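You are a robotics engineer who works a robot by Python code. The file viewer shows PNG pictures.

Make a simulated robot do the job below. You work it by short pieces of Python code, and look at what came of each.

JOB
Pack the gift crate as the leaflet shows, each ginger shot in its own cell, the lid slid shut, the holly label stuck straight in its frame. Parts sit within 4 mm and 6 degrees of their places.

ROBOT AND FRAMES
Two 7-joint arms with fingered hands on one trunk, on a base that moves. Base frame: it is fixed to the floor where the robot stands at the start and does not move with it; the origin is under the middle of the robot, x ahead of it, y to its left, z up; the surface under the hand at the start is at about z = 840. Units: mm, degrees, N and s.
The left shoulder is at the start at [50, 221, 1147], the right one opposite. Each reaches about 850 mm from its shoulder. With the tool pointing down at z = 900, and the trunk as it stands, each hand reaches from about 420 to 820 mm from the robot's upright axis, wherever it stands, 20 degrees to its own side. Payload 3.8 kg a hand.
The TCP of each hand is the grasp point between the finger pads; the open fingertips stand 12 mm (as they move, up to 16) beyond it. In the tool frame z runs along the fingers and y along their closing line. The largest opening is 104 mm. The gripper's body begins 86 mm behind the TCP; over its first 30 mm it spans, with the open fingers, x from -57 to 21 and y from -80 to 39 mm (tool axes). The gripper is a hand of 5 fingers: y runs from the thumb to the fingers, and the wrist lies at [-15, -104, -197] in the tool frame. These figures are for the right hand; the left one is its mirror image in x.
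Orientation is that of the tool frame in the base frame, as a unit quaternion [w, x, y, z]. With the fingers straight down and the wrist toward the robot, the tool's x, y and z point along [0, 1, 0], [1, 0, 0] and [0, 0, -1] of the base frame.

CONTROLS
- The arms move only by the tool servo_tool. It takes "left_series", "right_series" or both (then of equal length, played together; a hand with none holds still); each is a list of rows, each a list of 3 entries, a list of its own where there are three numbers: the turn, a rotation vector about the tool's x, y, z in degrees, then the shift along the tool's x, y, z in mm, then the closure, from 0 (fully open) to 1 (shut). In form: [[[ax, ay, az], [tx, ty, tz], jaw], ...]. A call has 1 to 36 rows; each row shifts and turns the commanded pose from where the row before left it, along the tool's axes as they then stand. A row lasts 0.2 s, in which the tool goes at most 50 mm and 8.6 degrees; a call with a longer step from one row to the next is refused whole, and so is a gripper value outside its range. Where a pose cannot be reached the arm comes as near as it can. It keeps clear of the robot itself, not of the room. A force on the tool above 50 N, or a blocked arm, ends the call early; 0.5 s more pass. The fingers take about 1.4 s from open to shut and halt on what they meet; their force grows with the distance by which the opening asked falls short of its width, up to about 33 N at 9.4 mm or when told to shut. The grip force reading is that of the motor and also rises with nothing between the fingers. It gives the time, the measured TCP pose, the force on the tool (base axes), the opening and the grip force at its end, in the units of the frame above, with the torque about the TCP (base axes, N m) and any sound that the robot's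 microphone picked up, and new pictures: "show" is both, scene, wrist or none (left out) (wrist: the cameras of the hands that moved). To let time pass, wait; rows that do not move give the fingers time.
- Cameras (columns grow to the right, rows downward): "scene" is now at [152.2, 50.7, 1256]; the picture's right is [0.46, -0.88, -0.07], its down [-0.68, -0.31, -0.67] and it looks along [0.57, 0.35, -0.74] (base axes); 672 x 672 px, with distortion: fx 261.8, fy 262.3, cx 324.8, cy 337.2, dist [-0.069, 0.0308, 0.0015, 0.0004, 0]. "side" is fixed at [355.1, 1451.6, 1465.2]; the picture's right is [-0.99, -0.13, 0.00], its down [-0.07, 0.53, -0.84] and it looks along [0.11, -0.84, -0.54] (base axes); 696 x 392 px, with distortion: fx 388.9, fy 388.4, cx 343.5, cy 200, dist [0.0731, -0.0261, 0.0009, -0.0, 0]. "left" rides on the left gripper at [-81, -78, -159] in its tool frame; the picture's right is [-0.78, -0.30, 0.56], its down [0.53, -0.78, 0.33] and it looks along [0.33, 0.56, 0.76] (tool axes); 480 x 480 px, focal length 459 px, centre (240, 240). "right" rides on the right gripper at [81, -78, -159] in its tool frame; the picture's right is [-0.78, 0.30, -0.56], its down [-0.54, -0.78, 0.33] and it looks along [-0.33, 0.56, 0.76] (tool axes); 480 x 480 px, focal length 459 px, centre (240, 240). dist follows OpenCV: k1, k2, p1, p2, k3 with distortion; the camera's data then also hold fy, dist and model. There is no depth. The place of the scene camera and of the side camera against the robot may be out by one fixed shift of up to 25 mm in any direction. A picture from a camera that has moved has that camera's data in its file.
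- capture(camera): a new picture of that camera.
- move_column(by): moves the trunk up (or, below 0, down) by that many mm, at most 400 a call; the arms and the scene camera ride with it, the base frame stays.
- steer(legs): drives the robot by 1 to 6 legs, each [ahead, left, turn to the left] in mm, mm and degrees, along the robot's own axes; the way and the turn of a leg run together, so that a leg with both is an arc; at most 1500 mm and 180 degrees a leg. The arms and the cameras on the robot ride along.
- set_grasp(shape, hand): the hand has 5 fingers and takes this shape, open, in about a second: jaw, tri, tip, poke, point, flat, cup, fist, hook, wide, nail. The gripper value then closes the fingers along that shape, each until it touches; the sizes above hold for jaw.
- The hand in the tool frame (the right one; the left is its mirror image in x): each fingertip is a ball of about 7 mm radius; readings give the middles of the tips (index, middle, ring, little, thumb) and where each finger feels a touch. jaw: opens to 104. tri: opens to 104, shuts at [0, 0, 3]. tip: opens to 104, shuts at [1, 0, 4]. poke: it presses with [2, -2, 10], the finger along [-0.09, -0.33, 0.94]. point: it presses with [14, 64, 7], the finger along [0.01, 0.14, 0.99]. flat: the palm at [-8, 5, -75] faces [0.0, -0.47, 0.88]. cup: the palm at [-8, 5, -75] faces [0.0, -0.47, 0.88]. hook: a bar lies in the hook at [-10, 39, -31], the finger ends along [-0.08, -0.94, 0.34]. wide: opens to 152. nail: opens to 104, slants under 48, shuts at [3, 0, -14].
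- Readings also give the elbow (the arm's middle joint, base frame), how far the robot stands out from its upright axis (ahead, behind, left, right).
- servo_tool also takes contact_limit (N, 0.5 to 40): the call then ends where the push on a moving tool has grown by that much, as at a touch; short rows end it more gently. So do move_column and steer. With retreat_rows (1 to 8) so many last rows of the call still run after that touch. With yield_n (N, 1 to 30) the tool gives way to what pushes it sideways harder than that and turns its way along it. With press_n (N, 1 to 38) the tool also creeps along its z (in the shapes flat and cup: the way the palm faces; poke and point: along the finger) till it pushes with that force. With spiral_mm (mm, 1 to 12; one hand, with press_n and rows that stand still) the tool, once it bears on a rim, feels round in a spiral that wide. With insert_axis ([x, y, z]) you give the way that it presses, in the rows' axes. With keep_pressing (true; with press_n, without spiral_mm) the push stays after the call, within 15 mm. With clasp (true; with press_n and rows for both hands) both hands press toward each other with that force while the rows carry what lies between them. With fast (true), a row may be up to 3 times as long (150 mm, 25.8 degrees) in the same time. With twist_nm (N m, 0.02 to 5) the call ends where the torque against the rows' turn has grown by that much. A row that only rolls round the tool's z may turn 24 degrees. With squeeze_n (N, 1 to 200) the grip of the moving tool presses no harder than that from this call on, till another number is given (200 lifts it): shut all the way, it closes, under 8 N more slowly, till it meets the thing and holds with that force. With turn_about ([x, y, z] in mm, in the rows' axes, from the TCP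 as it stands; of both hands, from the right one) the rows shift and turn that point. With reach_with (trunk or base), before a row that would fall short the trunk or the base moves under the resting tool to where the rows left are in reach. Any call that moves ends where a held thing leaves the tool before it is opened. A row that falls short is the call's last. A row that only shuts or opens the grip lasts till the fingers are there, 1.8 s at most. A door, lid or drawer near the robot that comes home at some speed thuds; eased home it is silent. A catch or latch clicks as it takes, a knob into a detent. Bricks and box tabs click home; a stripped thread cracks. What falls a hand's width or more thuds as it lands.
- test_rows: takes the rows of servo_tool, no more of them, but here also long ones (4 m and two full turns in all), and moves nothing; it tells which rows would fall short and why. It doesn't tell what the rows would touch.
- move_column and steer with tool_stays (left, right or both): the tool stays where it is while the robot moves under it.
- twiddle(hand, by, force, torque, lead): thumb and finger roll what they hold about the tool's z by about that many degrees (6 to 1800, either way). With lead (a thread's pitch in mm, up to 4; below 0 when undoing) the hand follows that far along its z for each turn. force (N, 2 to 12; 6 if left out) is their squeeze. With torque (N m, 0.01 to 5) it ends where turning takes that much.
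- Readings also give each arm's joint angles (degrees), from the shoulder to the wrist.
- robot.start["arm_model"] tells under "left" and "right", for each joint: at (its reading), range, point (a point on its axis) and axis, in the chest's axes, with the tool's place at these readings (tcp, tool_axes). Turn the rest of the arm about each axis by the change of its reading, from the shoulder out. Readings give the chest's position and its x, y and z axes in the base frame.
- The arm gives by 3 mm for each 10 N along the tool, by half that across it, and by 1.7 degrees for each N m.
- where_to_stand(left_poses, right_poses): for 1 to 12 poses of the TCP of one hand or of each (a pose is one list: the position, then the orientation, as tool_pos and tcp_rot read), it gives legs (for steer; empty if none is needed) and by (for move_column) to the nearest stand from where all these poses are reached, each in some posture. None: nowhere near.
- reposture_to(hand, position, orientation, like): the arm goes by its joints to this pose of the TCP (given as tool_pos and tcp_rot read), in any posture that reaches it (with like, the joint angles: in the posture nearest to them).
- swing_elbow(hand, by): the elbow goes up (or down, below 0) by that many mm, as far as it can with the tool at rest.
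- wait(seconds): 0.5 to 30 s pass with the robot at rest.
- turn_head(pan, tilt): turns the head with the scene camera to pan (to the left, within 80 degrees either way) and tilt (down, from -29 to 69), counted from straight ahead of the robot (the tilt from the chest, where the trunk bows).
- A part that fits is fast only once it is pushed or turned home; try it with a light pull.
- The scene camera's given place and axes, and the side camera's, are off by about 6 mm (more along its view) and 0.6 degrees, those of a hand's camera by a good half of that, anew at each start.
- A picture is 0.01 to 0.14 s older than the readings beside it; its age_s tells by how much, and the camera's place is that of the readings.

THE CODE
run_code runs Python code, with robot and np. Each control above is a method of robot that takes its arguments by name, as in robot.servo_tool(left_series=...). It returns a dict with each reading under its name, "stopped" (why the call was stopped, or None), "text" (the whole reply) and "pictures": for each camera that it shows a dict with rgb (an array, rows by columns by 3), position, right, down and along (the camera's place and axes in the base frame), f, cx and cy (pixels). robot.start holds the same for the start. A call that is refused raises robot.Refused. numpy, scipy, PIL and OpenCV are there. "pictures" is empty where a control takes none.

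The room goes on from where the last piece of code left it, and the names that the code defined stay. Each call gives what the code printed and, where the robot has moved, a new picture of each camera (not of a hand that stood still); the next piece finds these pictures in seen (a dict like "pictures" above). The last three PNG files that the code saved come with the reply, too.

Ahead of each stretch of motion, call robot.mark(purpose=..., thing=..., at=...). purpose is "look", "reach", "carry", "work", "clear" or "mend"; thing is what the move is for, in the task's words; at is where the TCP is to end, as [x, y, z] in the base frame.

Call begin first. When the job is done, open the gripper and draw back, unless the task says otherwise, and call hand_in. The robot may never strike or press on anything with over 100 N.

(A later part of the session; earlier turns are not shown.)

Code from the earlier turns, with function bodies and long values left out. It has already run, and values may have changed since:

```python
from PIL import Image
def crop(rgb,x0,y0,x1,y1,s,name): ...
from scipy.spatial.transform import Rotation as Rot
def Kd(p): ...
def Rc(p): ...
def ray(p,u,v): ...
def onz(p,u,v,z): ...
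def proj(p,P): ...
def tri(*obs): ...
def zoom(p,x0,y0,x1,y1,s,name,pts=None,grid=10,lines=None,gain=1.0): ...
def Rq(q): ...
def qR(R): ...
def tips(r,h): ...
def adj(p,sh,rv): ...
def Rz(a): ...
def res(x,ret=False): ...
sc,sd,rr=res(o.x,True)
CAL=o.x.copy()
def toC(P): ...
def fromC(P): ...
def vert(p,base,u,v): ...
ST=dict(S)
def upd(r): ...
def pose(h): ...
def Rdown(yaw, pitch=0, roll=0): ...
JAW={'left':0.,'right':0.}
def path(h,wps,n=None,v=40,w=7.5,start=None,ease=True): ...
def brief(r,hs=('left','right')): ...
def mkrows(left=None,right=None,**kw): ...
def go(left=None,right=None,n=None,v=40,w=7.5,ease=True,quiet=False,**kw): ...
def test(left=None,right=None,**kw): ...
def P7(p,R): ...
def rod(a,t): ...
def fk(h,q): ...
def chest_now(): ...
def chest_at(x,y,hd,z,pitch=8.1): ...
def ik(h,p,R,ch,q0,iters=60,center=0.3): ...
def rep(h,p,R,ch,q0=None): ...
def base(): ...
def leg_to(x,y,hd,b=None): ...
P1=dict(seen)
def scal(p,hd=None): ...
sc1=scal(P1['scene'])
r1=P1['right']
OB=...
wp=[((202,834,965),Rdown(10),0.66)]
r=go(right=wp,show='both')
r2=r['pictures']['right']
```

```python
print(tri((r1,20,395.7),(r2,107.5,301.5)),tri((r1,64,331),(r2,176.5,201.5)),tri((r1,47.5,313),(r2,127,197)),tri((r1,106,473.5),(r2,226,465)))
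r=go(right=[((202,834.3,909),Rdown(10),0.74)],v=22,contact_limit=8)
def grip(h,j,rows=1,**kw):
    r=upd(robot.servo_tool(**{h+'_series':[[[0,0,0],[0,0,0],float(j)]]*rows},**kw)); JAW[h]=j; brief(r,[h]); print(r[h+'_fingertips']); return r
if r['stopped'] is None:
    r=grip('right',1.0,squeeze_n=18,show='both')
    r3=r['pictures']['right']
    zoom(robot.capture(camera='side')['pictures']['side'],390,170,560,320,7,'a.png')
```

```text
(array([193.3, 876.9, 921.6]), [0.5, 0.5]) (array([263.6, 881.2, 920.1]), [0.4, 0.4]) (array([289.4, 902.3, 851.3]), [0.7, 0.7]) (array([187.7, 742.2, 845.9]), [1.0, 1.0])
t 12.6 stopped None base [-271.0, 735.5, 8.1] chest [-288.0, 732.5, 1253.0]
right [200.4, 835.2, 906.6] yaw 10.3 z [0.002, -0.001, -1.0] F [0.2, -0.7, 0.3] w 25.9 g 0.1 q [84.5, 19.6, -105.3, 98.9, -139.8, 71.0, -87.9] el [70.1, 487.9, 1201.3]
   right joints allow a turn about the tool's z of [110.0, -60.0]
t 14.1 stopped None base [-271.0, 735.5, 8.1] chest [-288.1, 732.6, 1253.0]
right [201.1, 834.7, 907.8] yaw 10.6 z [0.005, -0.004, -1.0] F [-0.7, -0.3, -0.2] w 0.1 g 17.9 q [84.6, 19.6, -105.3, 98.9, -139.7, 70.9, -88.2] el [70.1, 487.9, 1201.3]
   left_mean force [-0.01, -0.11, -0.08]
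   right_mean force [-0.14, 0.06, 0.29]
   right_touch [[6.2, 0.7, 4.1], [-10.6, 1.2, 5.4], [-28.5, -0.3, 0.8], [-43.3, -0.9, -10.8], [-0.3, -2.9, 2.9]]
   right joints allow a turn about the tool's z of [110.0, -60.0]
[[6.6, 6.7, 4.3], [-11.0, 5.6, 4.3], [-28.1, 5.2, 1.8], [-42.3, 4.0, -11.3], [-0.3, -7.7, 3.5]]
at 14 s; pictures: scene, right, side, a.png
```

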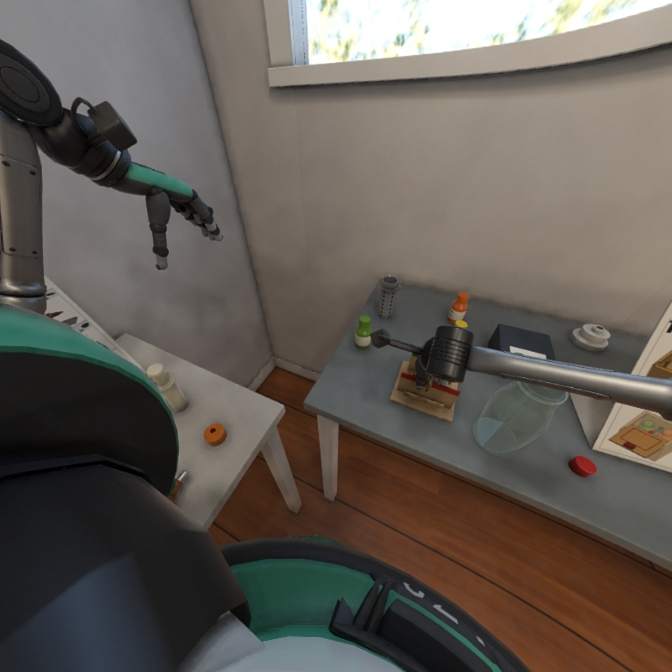

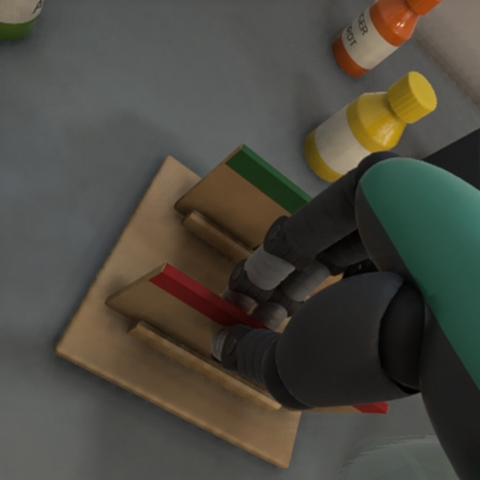

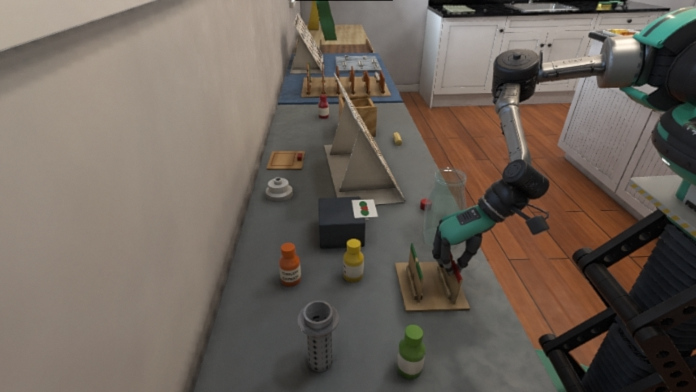

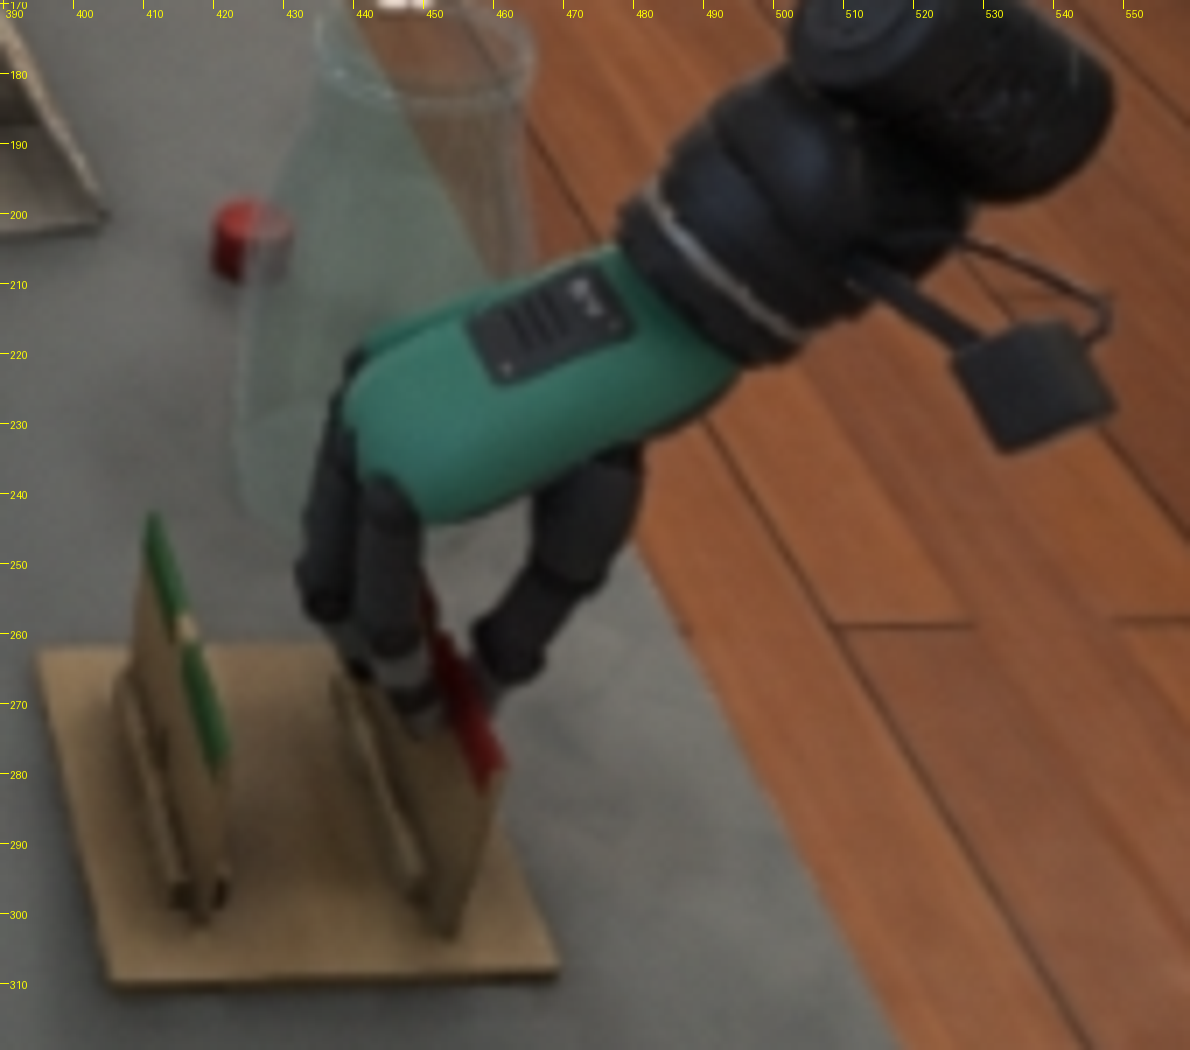

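```python
def onplane(p,u,v,P,n):
    o,r=ray(p,u,v); n=np.array(n,float); return o+r*((np.array(P)-o)@n)/(r@n)
pT,RT=pose('right')
def toT(P,pp=None,RR=None): return (np.array(P)-(pT if pp is None else pp))@(RT if RR is None else RR)
print('thumb')
for uv in [(461,270),(467,264),(468,258),(476,251),(480.5,242),(481.5,234),(494,223),(503,219)]:
    print(uv,toT(onplane(sd,*uv,pT,RT[:,0])))
print('index')
for uv in [(444,272),(441,262),(440.5,250),(441,240)]:
    print(uv,toT(onplane(sd,*uv,pT+RT[:,0]*8,RT[:,0])))
print('middle/ring')
for uv in [(438,266),(432.5,256),(432,249),(436,227),(439,220)]:
    print(uv,toT(onplane(sd,*uv,pT-RT[:,0]*20,RT[:,0])))
print(toT(onplane(sd,457,270,pT,RT[:,0])), proj(sd,tips(ST,'right')))
zoom(r3,90,240,290,380,6,'a.png')
zoom(r3,270,370,420,440,6,'b.png')
```

```text
thumb
(461, 270) [  0.  -19.2   3.9]
(467, 264) [  0.  -28.7 -12. ]
(468, 258) [  0. -28. -28.]
(476, 251) [  0.  -40.7 -45.7]
(480.5, 242) [  0.  -45.2 -68.2]
(481.5, 234) [  0.  -43.4 -87.8]
(494, 223) [   0.   -61.8 -113.2]
(503, 219) [   0.   -76.6 -121.9]
index
(444, 272) [ 8.  18.   0.1]
(441, 262) [  8.   27.7 -27. ]
(440.5, 250) [  8.   32.8 -58. ]
(441, 240) [  8.   35.1 -82.8]
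middle/ring
(438, 266) [-20.   21.5   9.9]
(432.5, 256) [-20.   36.4 -18.1]
(432, 249) [-20.   39.7 -36.8]
(436, 227) [-20.   38.7 -92.3]
(439, 220) [ -20.    35.1 -109. ]
[  0.  -11.1   3.5] [[449.1 272.9]
 [447.2 266.8]
 [445.3 260.2]
 [444.8 250.8]
 [455.3 270. ]]
at 14 s; pictures: a.png, b.png
```

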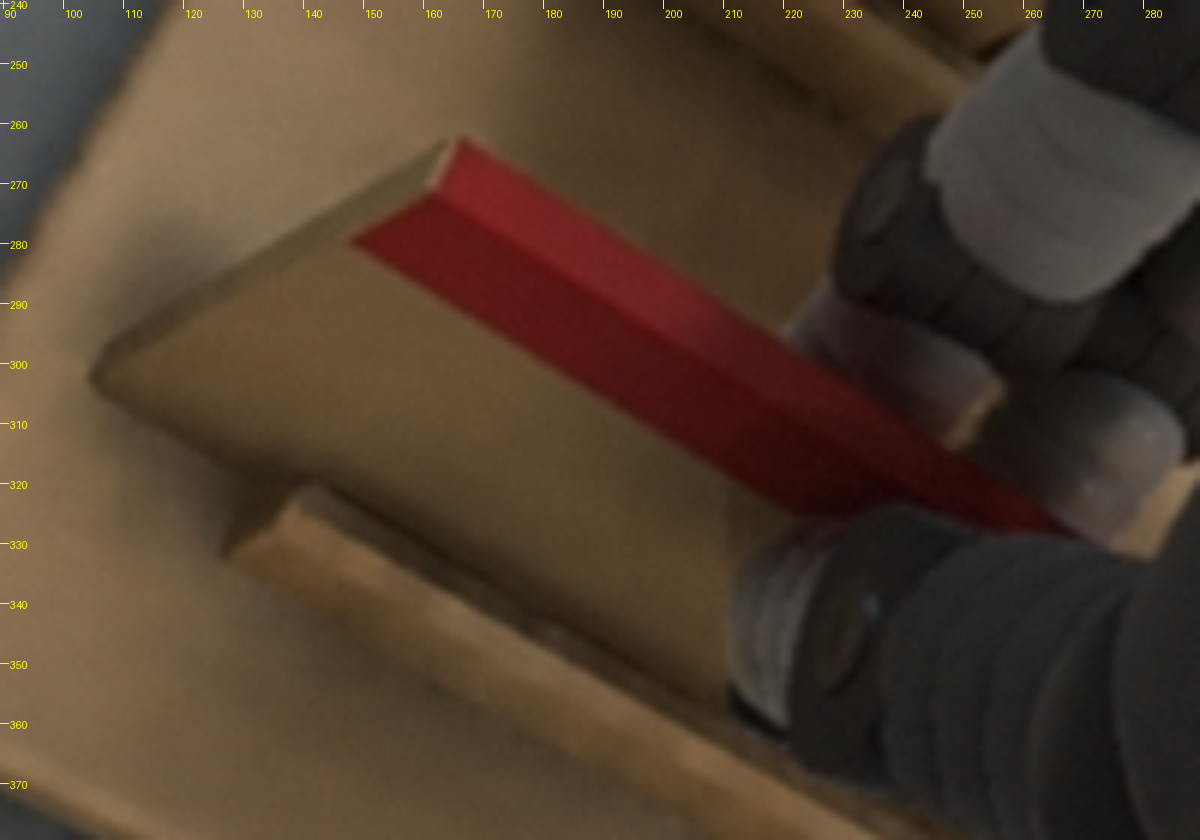

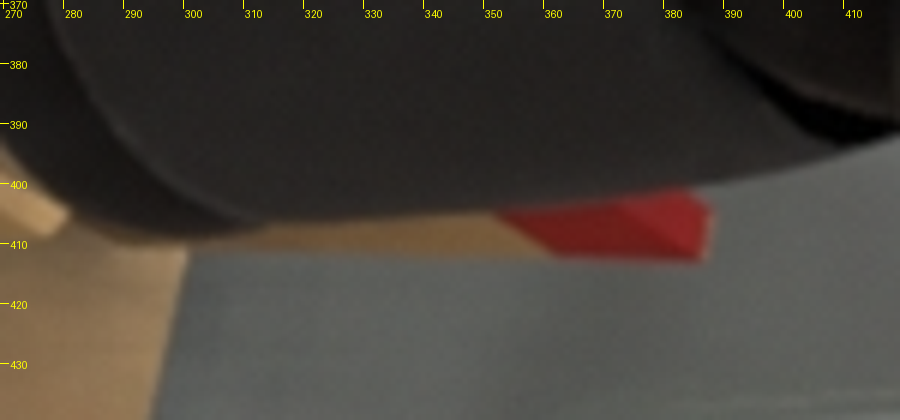

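```python
CMD={}
_path=path
def path(h,wps,**kw):
    if kw.get('start') is None and h in CMD: kw['start']=CMD[h]
    return _path(h,wps,**kw)
def apply_rows(p,R,rows):
    out=[]
    for w,t,j in rows:
        p=p+R@np.array(t); R=R@Rot.from_rotvec(np.radians(w)).as_matrix(); out.append((p,R))
    return out
def run(a,quiet=False,**kw):
    st={k[:-7]:CMD.get(k[:-7],pose(k[:-7])) for k in a}
    r=upd(robot.servo_tool(**a,**kw))
    for k,x in a.items():
        h=k[:-7]; JAW[h]=x[-1][2]
        e=apply_rows(*st[h],x)[-1]
        if r['stopped'] is None and not any(z in kw for z in('press_n','yield_n')) and np.linalg.norm(e[0]-pose(h)[0])<6: CMD[h]=e
        else: CMD.pop(h,None)
    if not quiet: brief(r,[k[:-7] for k in a])
    return r
def go(left=None,right=None,n=None,v=40,w=7.5,ease=True,**kw):
    return run(mkrows(left,right,n=n,v=v,w=w,ease=ease),**kw)
def pad(rows,before,total,j0):
    z=lambda j:[[0,0,0],[0,0,0],j]
    return [z(j0)]*before+rows+[z(rows[-1][2])]*(total-before-len(rows))
RIGHT_GRASP=(pT.copy(),RT.copy(),r3)
rr_=path('right',[((201,835,935),Rdown(10.5)),((203,830,1020),None),((218,780,1108),None),((259,558,1115),Rdown(10))],v=36)
ll_=path('left',[((140,1090,1120),Rdown(9),0.2),((268,835,1020),Rdown(9.8),0.55),((276.4,811.3,965),Rdown(9.8),0.66)],v=40)
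N=max(len(rr_),len(ll_)+5); a=dict(right_series=pad(rr_,0,N,1.0),left_series=pad(ll_,5,N,0.0))
for (pr,_),(pl,_) in zip(apply_rows(*pose('right'),a['right_series']),apply_rows(*pose('left'),a['left_series'])): print(pr,pl,round(pl[1]-pr[1]))
print(robot.test_rows(**a)['text'])
```

```text
[201.  835.  932.1] [  15.9 1233.5 1181. ] 399
[201.2 834.5 961. ] [  15.9 1233.5 1181. ] 399
[202.  832.5 994.1] [  15.9 1233.5 1181. ] 401
[ 203.5  828.6 1028.8] [  15.9 1233.5 1181. ] 405
[ 208.3  813.7 1071.1] [  15.9 1233.5 1181. ] 420
[ 215.5  789.4 1104. ] [  33.1 1216.8 1173.6] 427
[ 222.2  762.7 1109.6] [  52.4 1197.2 1165.1] 434
[ 228.9  731.6 1111.7] [  73.4 1174.7 1155.5] 443
[ 235.7  696.9 1113.2] [  95.4 1149.4 1144.7] 452
[ 242.3  660.4 1114.1] [ 117.7 1121.5 1133. ] 461
[ 248.5  623.9 1114.7] [ 139.2 1091.2 1120.5] 467
[ 254.1  589.3 1114.9] [ 160.5 1057.  1108.2] 468
[ 259.  558. 1115.] [ 182.2 1018.5 1096.9] 460
[ 259.  558. 1115.] [ 203.2  978.2 1085.9] 420
[ 259.  558. 1115.] [ 222.5  938.9 1074.5] 381
[ 259.  558. 1115.] [ 239.1  903.1 1061.9] 345
[ 259.  558. 1115.] [ 252.6  872.6 1048. ] 315
[ 259.  558. 1115.] [ 262.6  848.6 1032.5] 291
[ 259.  558. 1115.] [ 269.3  831.5 1015.5] 273
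[ 259.  558. 1115.] [273.7 819.7 990.5] 262
[ 259.  558. 1115.] [276.4 811.3 965. ] 253
every row is in reach
left fingertips at the last pose, as now bent (base frame): [[335.0, 815.0, 962.0], [333.0, 832.0, 961.0], [331.0, 849.0, 965.0], [326.0, 863.0, 984.0], [219.0, 801.0, 962.0]]
right fingertips at the last pose, as now bent (base frame): [[264.0, 563.0, 1109.0], [267.0, 547.0, 1109.0], [269.0, 530.0, 1112.0], [270.0, 515.0, 1124.0], [251.0, 555.0, 1110.0]]
at 14 s; pictures: scene, side
```

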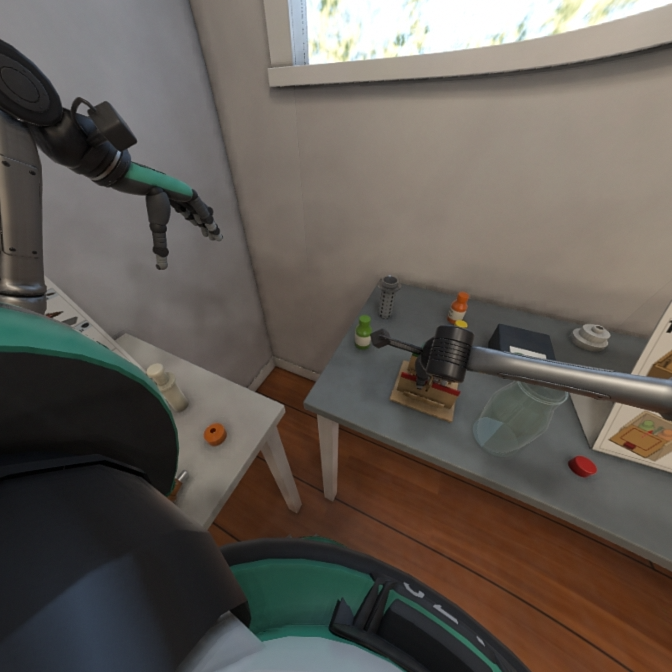

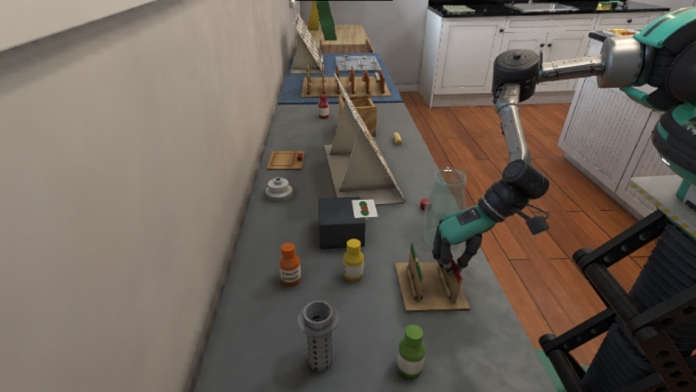

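```python
def lift_rows(h,steps):
    p,R=CMD.get(h,pose(h)); rows=[[[0,0,0],list(map(float,R.T@np.array([0,0,s]))),JAW[h]] for s in steps]
    return rows,(p+np.array([0,0,sum(steps)]),R)
robot.mark(purpose='carry',thing='red divider',at=[259,558,1115])
l0,st=lift_rows('right',[6,14])
rr_=l0+path('right',[((203,830,1020),Rdown(10.5)),((218,780,1108),None),((259,558,1115),Rdown(10))],v=36,start=st)
N=max(len(rr_),len(ll_)+5); a=dict(right_series=pad(rr_,0,N,1.0),left_series=pad(ll_,5,N,0.0))
r=run(a,show='both')
l1=r['pictures']['left']; r4=r['pictures']['right']
zoom(l1,0,130,480,480,2.5,'a.png',grid=20,pts=proj(l1,[(264.2,880.5,919.5),(282.4,777.1,919.5)]))
```

```text
t 18.8 stopped None base [-271.0, 735.5, 8.1] chest [-287.9, 732.3, 1253.0]
right [258.9, 557.0, 1111.1] yaw 9.7 z [-0.007, 0.001, -1.0] F [0.6, -0.3, -0.8] w 0.1 g 17.7 q [100.0, 69.7, -87.9, 115.7, -110.1, 71.1, -132.1] el [-53.8, 275.8, 1267.9]
left [275.6, 810.7, 964.3] yaw 10.0 z [-0.0, 0.003, -1.0] F [-0.5, -0.8, 0.0] w 34.0 g 0.1 q [54.7, 14.5, -57.6, 89.8, 19.6, -87.0, 56.1] el [-51.5, 1040.4, 1082.6]
   right_touch [[4.7, 4.0, 3.8], [-11.1, -0.3, 3.7], [-26.0, -3.4, -0.3], None, [-0.4, -1.1, 3.7]]
   left joints allow a turn about the tool's z of [120.0, -90.0]
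   right joints allow a turn about the tool's z of [320.0, -20.0]
at 19 s; pictures: scene, right, left, side, a.png
```

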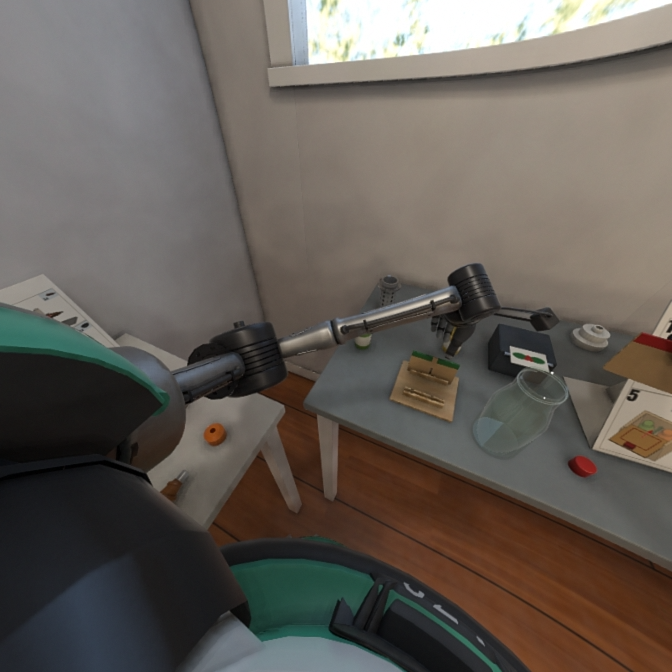

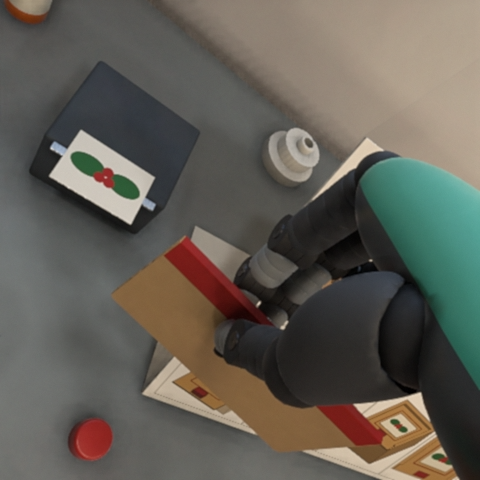

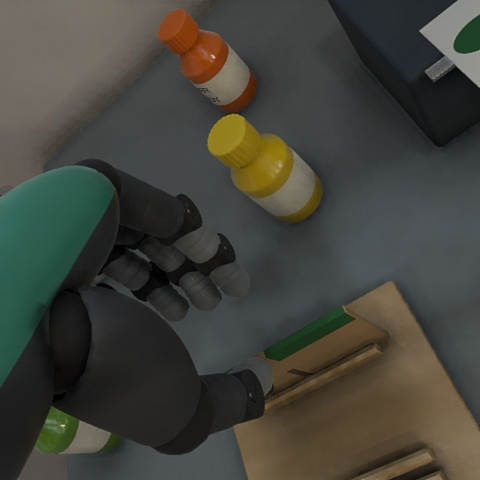

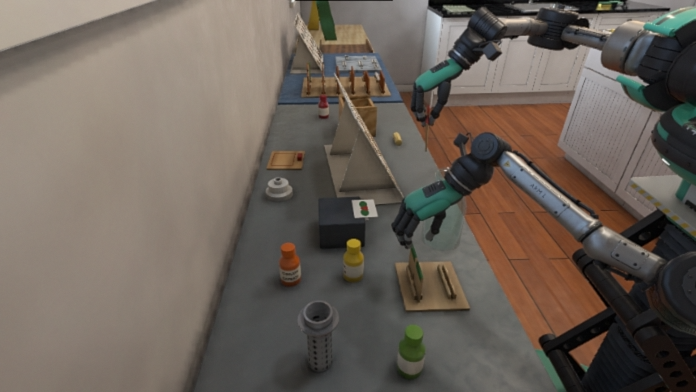

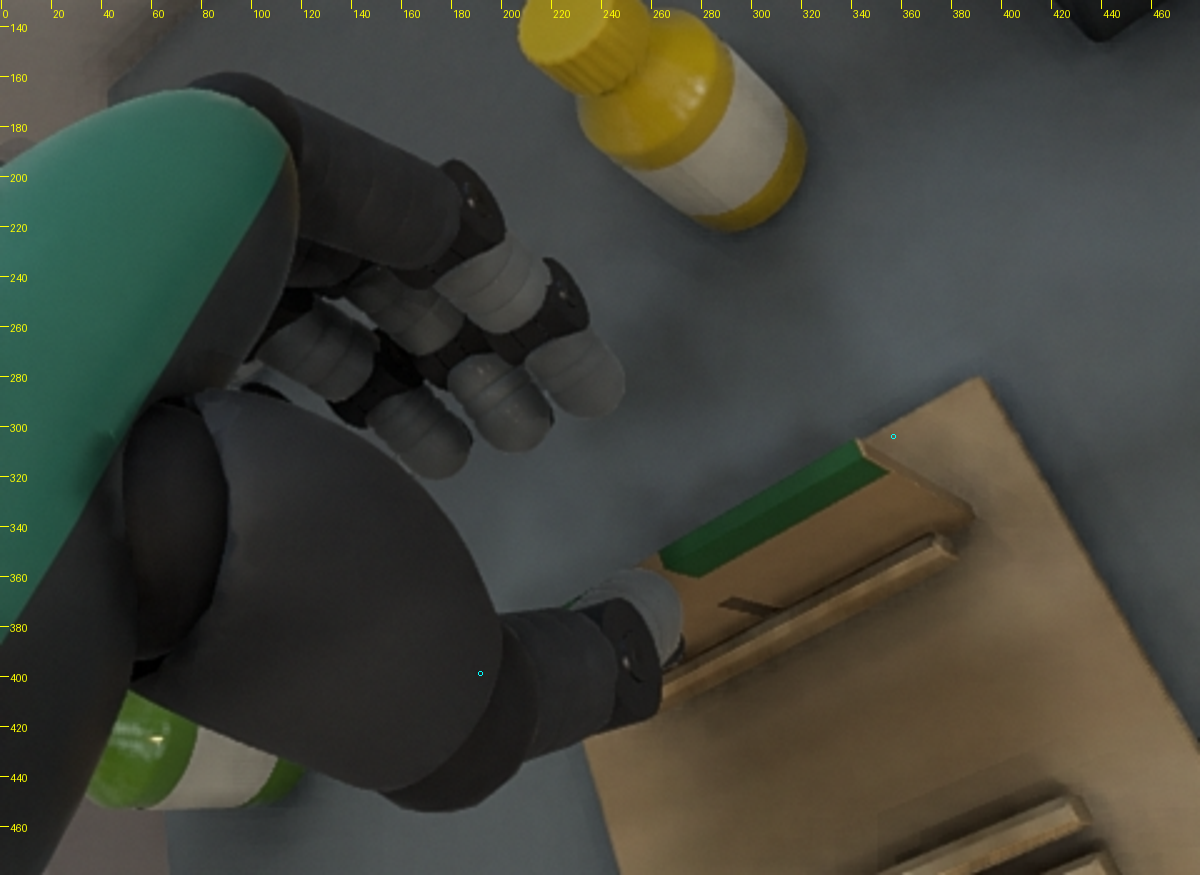

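```python
print(tri((r1,154,373.5),(l1,344.3,307),(sd,411.3,243.5)), onz(l1,344.3,307,919.5), tri((r1,150.5,363),(l1,391,279.7)), tri((r2,345,135),(l1,227,134),(r1,189,267)))
print(onz(l1,391,279.7,849),onz(r1,150.5,363,849))
robot.mark(purpose='reach',thing='green divider',at=[276,813,911])
r=upd(robot.set_grasp(shape='tri',hand='left')); JAW['left']=0; brief(r,['left']); print(r['left_fingertips'])
zoom(robot.capture(camera='side')['pictures']['side'],360,130,530,310,6,'a.png')
```

```text
(array([281.7, 780.3, 922.9]), [3.1, 2.0, 1.9]) [283.3 783.4 919.5] (array([308.6, 769.5, 864.5]), [0.3, 0.3]) (array([402.8, 815.8, 938.1]), [2.9, 1.5, 3.5])
[314.2 772.6 849. ] [314.3 764.9 849. ]
t 19.6 stopped None base [-271.0, 735.5, 8.1] chest [-287.9, 732.2, 1253.0]
left [275.4, 811.0, 964.5] yaw 10.0 z [0.003, 0.003, -1.0] F [0.4, -0.5, 0.0] w 97.0 g 0.1 q [54.6, 14.5, -57.5, 90.0, 19.6, -87.0, 56.2] el [-51.5, 1040.4, 1082.6]
   right_touch [[5.4, 4.6, 3.8], [-10.8, 0.1, 4.3], [-26.0, -2.8, -0.4], None, [-1.2, -0.9, 3.2]]
[[-9.6, 57.5, 2.6], [9.6, 57.9, 3.8], [24.3, -7.4, -52.8], [36.0, -9.2, -56.0], [0.1, -59.0, 2.0]]
at 20 s; pictures: scene, left, side, a.png
```

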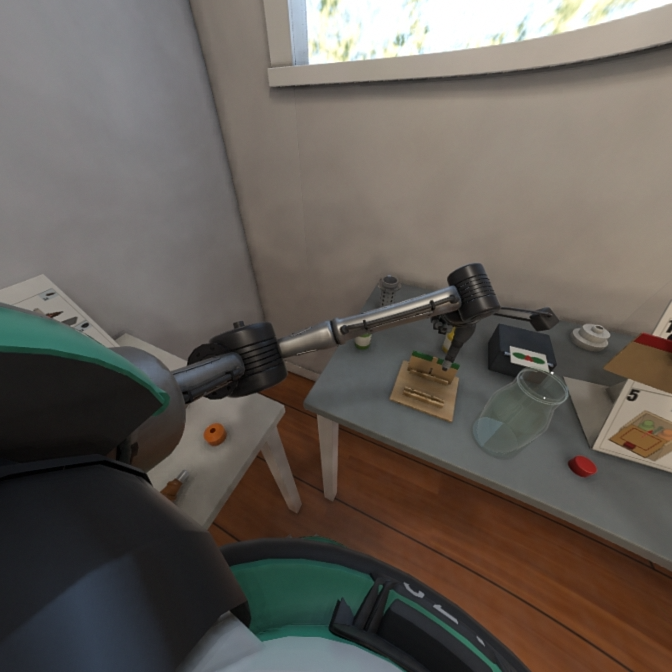

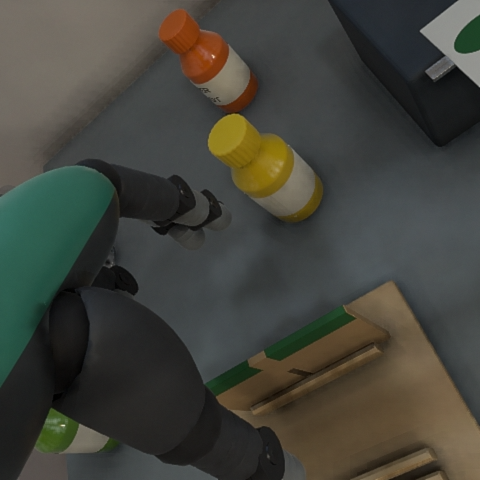

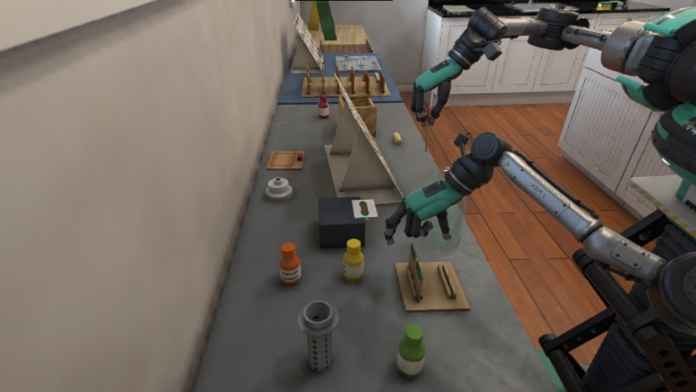

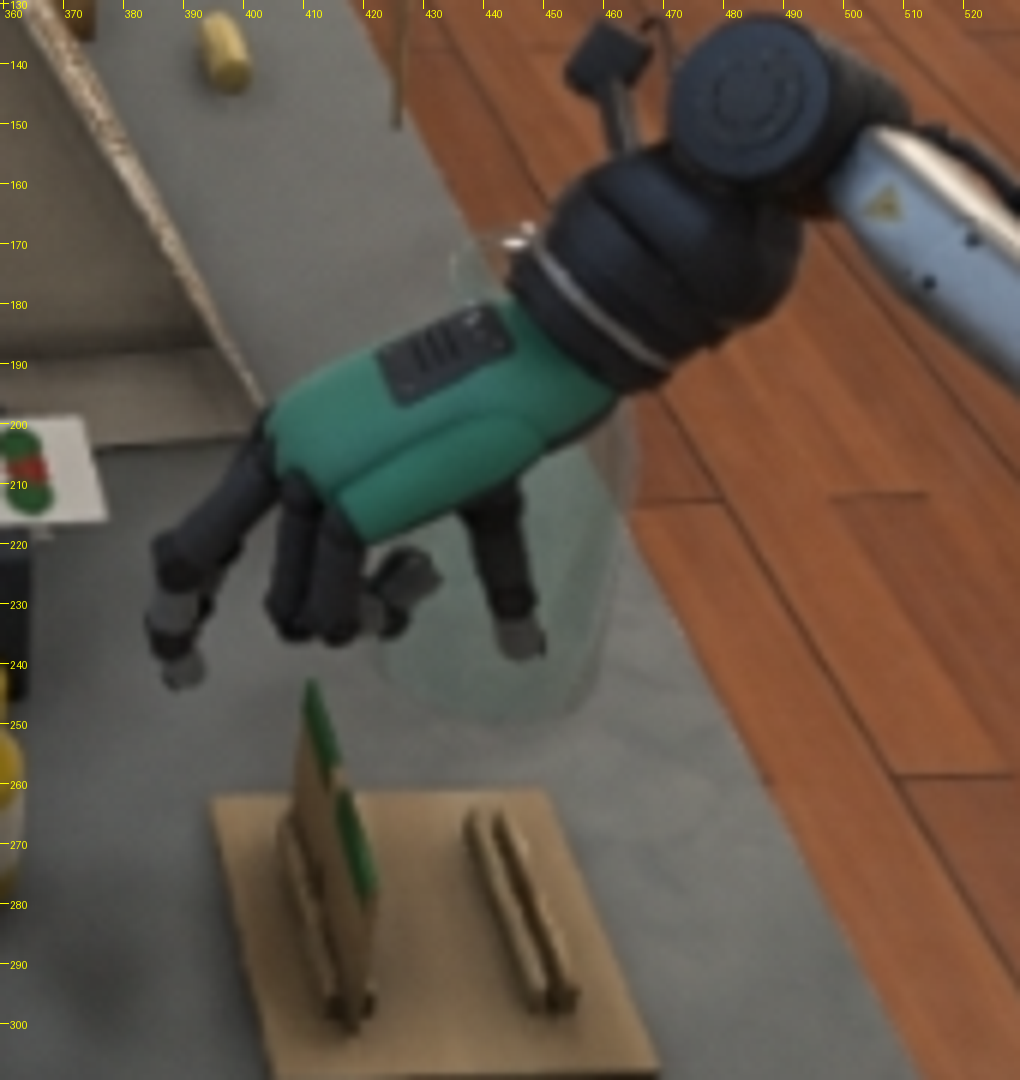

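```python
l1b=robot.capture(camera='left')['pictures']['left']
r=go(left=[((276,813,940),Rdown(9.8),0.62),((276,813.3,911),Rdown(9.8),0.74)],v=14,contact_limit=8)
if r['stopped'] is None:
    r=grip('left',1.0,squeeze_n=18,show='wrist')
    l2=r['pictures']['left']
```

```text
t 24.4 stopped None base [-271.0, 735.5, 8.1] chest [-287.9, 732.3, 1253.0]
left [275.4, 811.3, 909.8] yaw 10.0 z [-0.0, 0.003, -1.0] F [0.2, 0.4, -0.2] w 25.5 g 0.1 q [50.4, 14.5, -59.6, 86.3, 16.1, -80.5, 57.4] el [-65.8, 1034.4, 1065.4]
   right_touch [[5.0, 3.9, 4.6], [-11.1, -0.2, 4.1], [-26.6, -2.9, 0.1], None, [-1.9, -2.0, 2.6]]
   left joints allow a turn about the tool's z of [120.0, -80.0]
t 26.2 stopped None base [-271.0, 735.5, 8.1] chest [-287.8, 732.2, 1253.0]
left [275.6, 811.4, 909.9] yaw 10.0 z [0.003, 0.003, -1.0] F [1.1, 0.5, 0.5] w 0.0 g 17.3 q [50.4, 14.5, -59.6, 86.3, 16.1, -80.5, 57.5] el [-65.4, 1038.2, 1068.5]
   left_mean force [0.18, -0.26, 0.03]
   left_touch [[-9.2, 1.6, 3.9], [8.8, 2.1, 4.7], None, None, [-0.9, -2.2, 2.4]]
   right_mean force [0.05, 0.04, -0.14]
   right_touch [[5.5, 4.1, 4.3], [-9.5, 0.2, 3.9], [-27.4, -3.3, 0.3], None, [-1.1, -1.8, 3.3]]
   left joints allow a turn about the tool's z of [120.0, -80.0]
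[[-8.5, 6.8, 3.7], [9.9, 7.5, 4.9], [25.0, -6.1, -59.8], [36.7, -7.0, -65.4], [-0.3, -7.2, 3.8]]
at 26 s; pictures: scene, left, side
```

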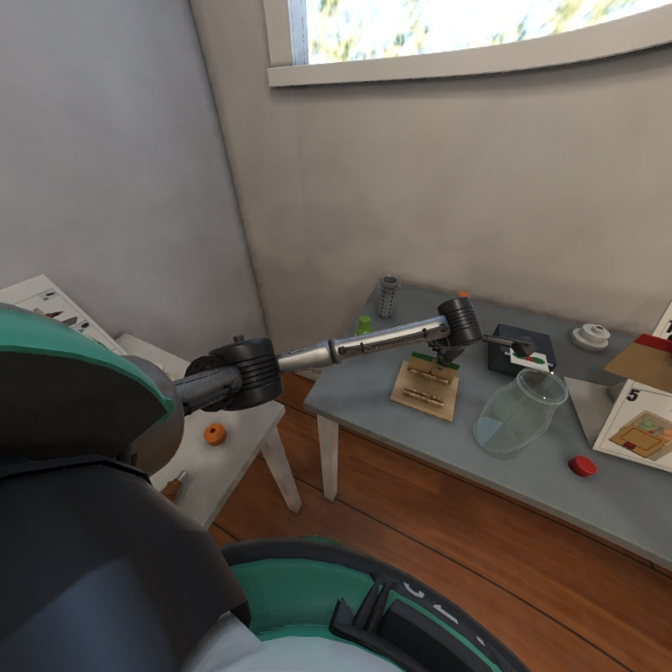

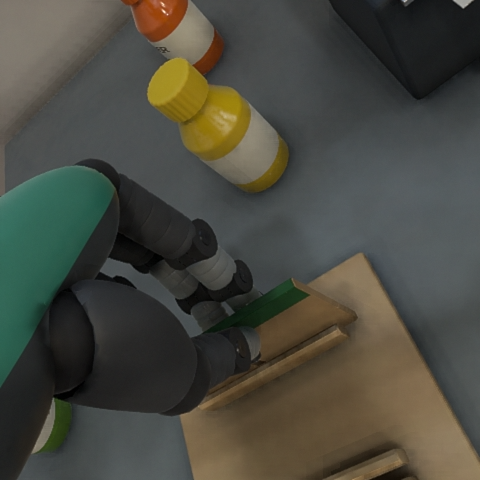

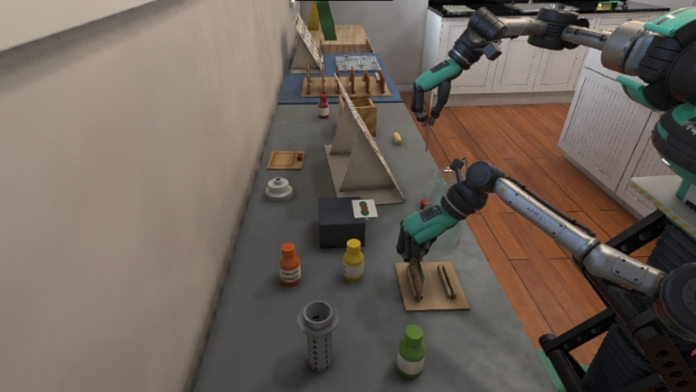

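```python
def chest_at(x,y,hd,z=1253,pitch=2.8,dx=-16):
    return np.array([x,y,0])+Rz(hd)@np.array([dx,0,z]),Rz(hd)@Rot.from_euler('y',pitch,degrees=True).as_matrix()
LF=dict(o=np.array([404.3,91.4,842.]),u=np.array([288.3-404.3,497.9-91.4,0]),v=np.array([545.9-404.3,133.5-91.4,1103-842.]))
def dleaf(P):
    P=np.atleast_2d(P)-LF['o']; u=LF['u'];v=LF['v']
    a=np.clip(P@u/(u@u),0,1); b=np.clip(P@v/(v@v),0,1)
    return np.linalg.norm(P-np.outer(a,u)-np.outer(b,v),axis=1)
def armclear(pts,p,R,h):
    s=np.linspace(0,1,12)[:,None]; sx=1 if h=='right' else -1
    fore=pts[3]+(pts[5]-pts[3])*s; hand=pts[5]+(p+R@np.array([-15*sx,-30,-110])-pts[5])*s
    return round(dleaf(fore).min()),round(dleaf(hand).min()),round(dleaf(p+R@np.array([88*sx,-88,-172]))[0])
qLn=np.array(ST['left_joint angles']); qRn=np.array(ST['right_joint angles'])
for b in [(-100,-150,9),(-100,-50,9),(-110,50,9),(-60,-100,15),(-60,-100,9),(-50,0,0)]:
    ch=chest_at(*b); print('base',b,'edge dist',round(217-(b[0]*.987+b[1]*.16)))
    for h,yaw,q0 in (('right',27.6,qRn),('left',-75.4,qLn)):
        for z in (905,1060):
            p=np.array([481,-13,z]); R=Rdown(yaw); q,e,mg,pts=ik(h,p,R,ch,q0)
            print('  ',h,z,'err %.0f mg %.0f'%(e,mg),q,'el',pts[3],armclear(pts,p,R,h))
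```

```text
base (-100, -150, 9) edge dist 340
   right 905 err 0 mg 34 [  86.5   11.3 -107.2   68.7 -121.8   45.4 -122.3] el [ 248.3 -348.7 1210.8] (236, 159, 176)
   right 1060 err 0 mg 38 [ 101.1   15.3 -100.6   76.2 -108.1   57.5 -129.3] el [ 249.3 -368.3 1287.6] (300, 204, 250)
   left 905 err 0 mg 35 [ 66.2  12.1 -56.9  42.4  87.1 -70.8 -67.7] el [ 146.9  150.2 1135.5] (76, 74, 155)
   left 1060 err 0 mg 35 [ 79.9  17.9 -60.8  53.3  94.7 -80.  -54.3] el [ 157.   180.4 1201.7] (177, 144, 231)
base (-100, -50, 9) edge dist 324
   right 905 err 0 mg 38 [  86.3   29.8 -105.7   84.4 -125.7   44.3 -124.8] el [ 238.6 -342.3 1213. ] (236, 159, 176)
   right 1060 err 0 mg 39 [ 100.6   33.7  -99.2   91.2 -109.7   57.3 -133.1] el [ 233.8 -360.6 1282. ] (300, 204, 250)
   left 905 err 0 mg 25 [ 68.    1.7 -61.8  38.8  85.5 -65.3 -60.5] el [ 159.7  197.2 1141.1] (76, 74, 155)
   left 1060 err 0 mg 30 [ 81.3   7.1 -63.6  50.6  91.6 -75.3 -47. ] el [ 173.4  227.1 1205.9] (177, 144, 231)
base (-110, 50, 9) edge dist 318
   right 905 err 0 mg 36 [  85.    45.  -103.9   90.3 -122.2   40.2 -136.1] el [ 198.1 -313.9 1213.5] (236, 159, 176)
   right 1060 err 0 mg 27 [  98.1   49.3  -95.8   96.9 -107.2   56.1 -144.6] el [ 189.2 -331.3 1268.1] (300, 204, 250)
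   left 905 err 21 mg 8 [ 70.5 -14.6 -61.7  23.   82.1 -60.7 -59.8] el [ 151.7  215.  1159.5] (86, 77, 155)
   left 1060 err 0 mg 10 [ 87.  -13.5 -65.2  26.2  91.8 -71.3 -50.6] el [ 167.7  222.3 1235.5] (177, 144, 231)
base (-60, -100, 15) edge dist 292
   right 905 err 0 mg 30 [  85.    33.2 -104.6   94.2 -134.3   52.3 -111.8] el [ 303.3 -372.5 1208.7] (236, 159, 176)
   right 1060 err 0 mg 43 [ 101.5   36.6  -99.4  100.8 -115.4   63.  -120.2] el [ 300.3 -388.8 1284.7] (300, 204, 250)
   left 905 err 0 mg 30 [ 65.    7.5 -63.9  51.9  86.2 -67.2 -58.8] el [ 158.9  199.4 1126.3] (76, 74, 155)
   left 1060 err 0 mg 35 [ 79.8  11.7 -65.2  61.1  94.3 -76.4 -46.5] el [ 174.1  225.3 1197.8] (177, 144, 231)
base (-60, -100, 9) edge dist 292
   right 905 err 0 mg 33 [  86.6   24.2 -106.6   88.1 -130.7   49.4 -114.6] el [ 284.8 -364.5 1212.9] (236, 159, 176)
   right 1060 err 0 mg 47 [ 102.3   27.8 -100.4   94.7 -112.7   60.1 -122.9] el [ 281.1 -381.7 1290.8] (300, 204, 250)
   left 905 err 0 mg 41 [ 61.6  17.6 -61.5  62.3  84.7 -66.5 -53.4] el [ 167.9  224.1 1115.3] (76, 74, 155)
   left 1060 err 0 mg 39 [ 77.4  21.7 -63.5  70.3  93.4 -75.8 -41.8] el [ 186.9  247.1 1189.3] (177, 144, 231)
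base (-50, 0, 0) edge dist 266
   right 905 err 0 mg 36 [  86.3   29.9 -106.3   93.  -128.4   44.6 -125. ] el [ 238.4 -342.3 1212.9] (236, 159, 176)
   right 1060 err 0 mg 39 [ 101.4   33.6  -99.3   99.5 -109.7   56.5 -133.4] el [ 230.9 -358.6 1285.6] (300, 204, 250)
   left 905 err 0 mg 44 [ 59.1  21.2 -63.3  73.2  77.5 -61.2 -36.6] el [ 215.6  301.8 1106.1] (76, 74, 155)
   left 1060 err 0 mg 44 [ 75.8  24.6 -64.4  80.4  87.  -71.3 -26.1] el [ 241.9  318.2 1182.7] (177, 144, 231)
at 26 s; pictures: none, as the robot has not moved
```

```python
def W(x,y,z,b=None):
    b=base() if b is None else b
    return np.array([b[0],b[1],0])+Rz(b[2])@np.array([x,y,z])
LEFT_GRASP=(*pose('left'),l2)
robot.mark(purpose='carry',thing='green divider',at=list(map(float,W(470,270,1115,(-60,-110,9)))))
l0,st=lift_rows('left',[6,14])
ll_=l0+path('left',[((272,818,1000),Rdown(9.8)),((235,900,1090),Rdown(-8)),(W(470,270,1115),Rdown(8.1-45))],v=36,start=st)
t=robot.test_rows(left_series=ll_); print(t['text'])
if t['text'].startswith('every row'):
    r=run(dict(left_series=ll_),show='wrist'); l3=r['pictures']['left']; print(r.get('left_touch'))
```

```text
every row is in reach
left fingertips at the last pose, as now bent (base frame): [[157.0, 1057.0, 1111.0], [167.0, 1071.0, 1111.0], [166.0, 1092.0, 1175.0], [172.0, 1101.0, 1181.0], [151.0, 1073.0, 1112.0]]
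t 29.4 stopped None base [-271.0, 735.5, 8.1] chest [-288.4, 732.8, 1253.3]
left [157.2, 1069.7, 1116.3] yaw -36.8 z [0.005, -0.006, -1.0] F [0.4, -0.2, -0.9] w 0.0 g 18.0 q [42.3, 59.2, -16.5, 108.6, 83.2, -85.5, -13.5] el [-194.7, 1217.1, 1145.1]
   right_touch [[5.4, 4.8, 4.1], [-10.1, -0.1, 4.3], [-26.6, -4.0, -0.1], None, [-2.2, -1.7, 3.9]]
   left joints allow a turn about the tool's z of [150.0, -190.0]
   heard thud
None
at 29 s; pictures: scene, left, side
```

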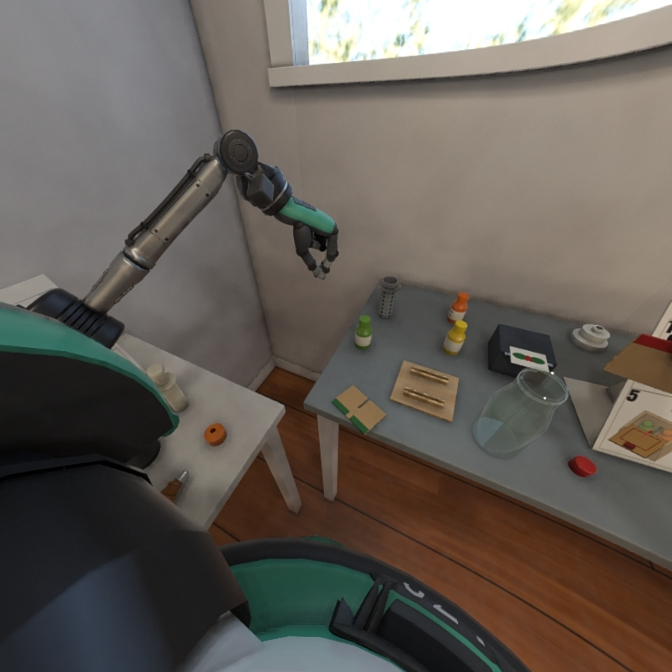

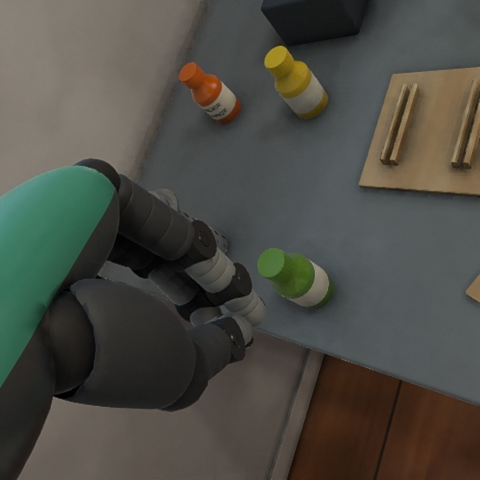

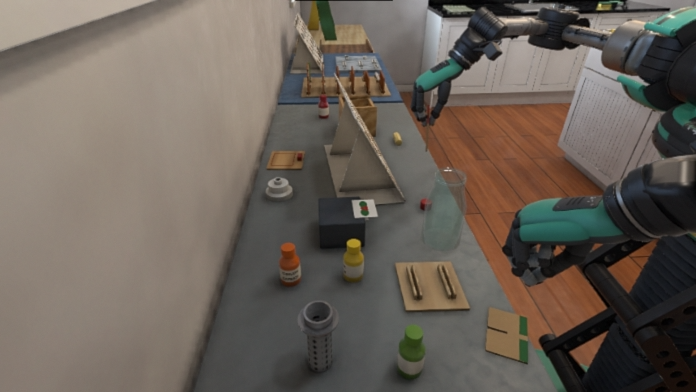

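```python
P2=dict(seen); sc2=scal(P2['scene']); sd2=adj(P2['side'],CAL[0:3]+CAL[9:12],CAL[12:15])
zoom(sc2,295,365,405,455,10,'a.png',grid=5)
zoom(sd2,470,290,560,380,11,'b.png',grid=5)
r5=robot.capture(camera='right')['pictures']['right']
Image.fromarray(np.hstack([r4['rgb'][200:480,80:420],r5['rgb'][200:480,80:420]])).resize((1360,560),Image.BICUBIC).save('c.png')
print(r['text'])
```

```text
time_s: 29.4
left_tool_pos: [157.2, 1069.7, 1116.3]
left_tcp_rot: [0.004, 0.894, 0.448, 0.001]
left_wrist_force: [0.4, -0.2, -0.9]
left_moment: [0.02, 0.01, 0.02]
left_width: 0.0
left_grasp_force: 18.0
left_shape: tri
left_fingertips: [[-7.2, 5.6, 2.9], [9.9, 2.8, 2.1], [25.4, -4.6, -66.7], [37.4, -5.7, -70.3], [0.7, 0.6, 0.1]]
left_joint angles: [42.3, 59.2, -16.5, 108.6, 83.2, -85.5, -13.5]
left_elbow: [-194.7, 1217.1, 1145.1]
right_tool_pos: [258.5, 557.3, 1111.4]
right_tcp_rot: [-0.003, 0.645, 0.764, -0.002]
right_wrist_force: [0.0, 0.1, 1.0]
right_moment: [-0.01, 0.0, 0.04]
right_width: 0.1
right_grasp_force: 17.8
right_shape: jaw
right_fingertips: [[4.1, 7.9, 4.3], [-11.2, 4.8, 3.6], [-28.4, 2.0, -0.1], [-41.9, 2.0, -12.4], [0.5, -7.5, 3.0]]
right_touch: [[5.4, 4.8, 4.1], [-10.1, -0.1, 4.3], [-26.6, -4.0, -0.1], -, [-2.2, -1.7, 3.9]]
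right_joint angles: [100.0, 69.7, -87.9, 115.7, -110.1, 71.0, -132.1]
right_elbow: [-52.6, 273.6, 1269.2]
left joints allow a turn about the tool's z of: [150.0, -190.0]
trunk travel left (down, up): [-323.0, 133.0]
robot x, y, heading: [-271.0, 735.5, 8.1]
stands out: [546.0, 349.0, 546.0, 552.0]
chest position: [-288.4, 732.8, 1253.3]
chest axes: [[0.9887, 0.142, -0.0481], [-0.1422, 0.9898, -0.0004], [0.0475, 0.0072, 0.9988]]
head pan, tilt: [28.0, 41.0]
heard: thud
at 29 s; pictures: a.png, b.png, c.png
```

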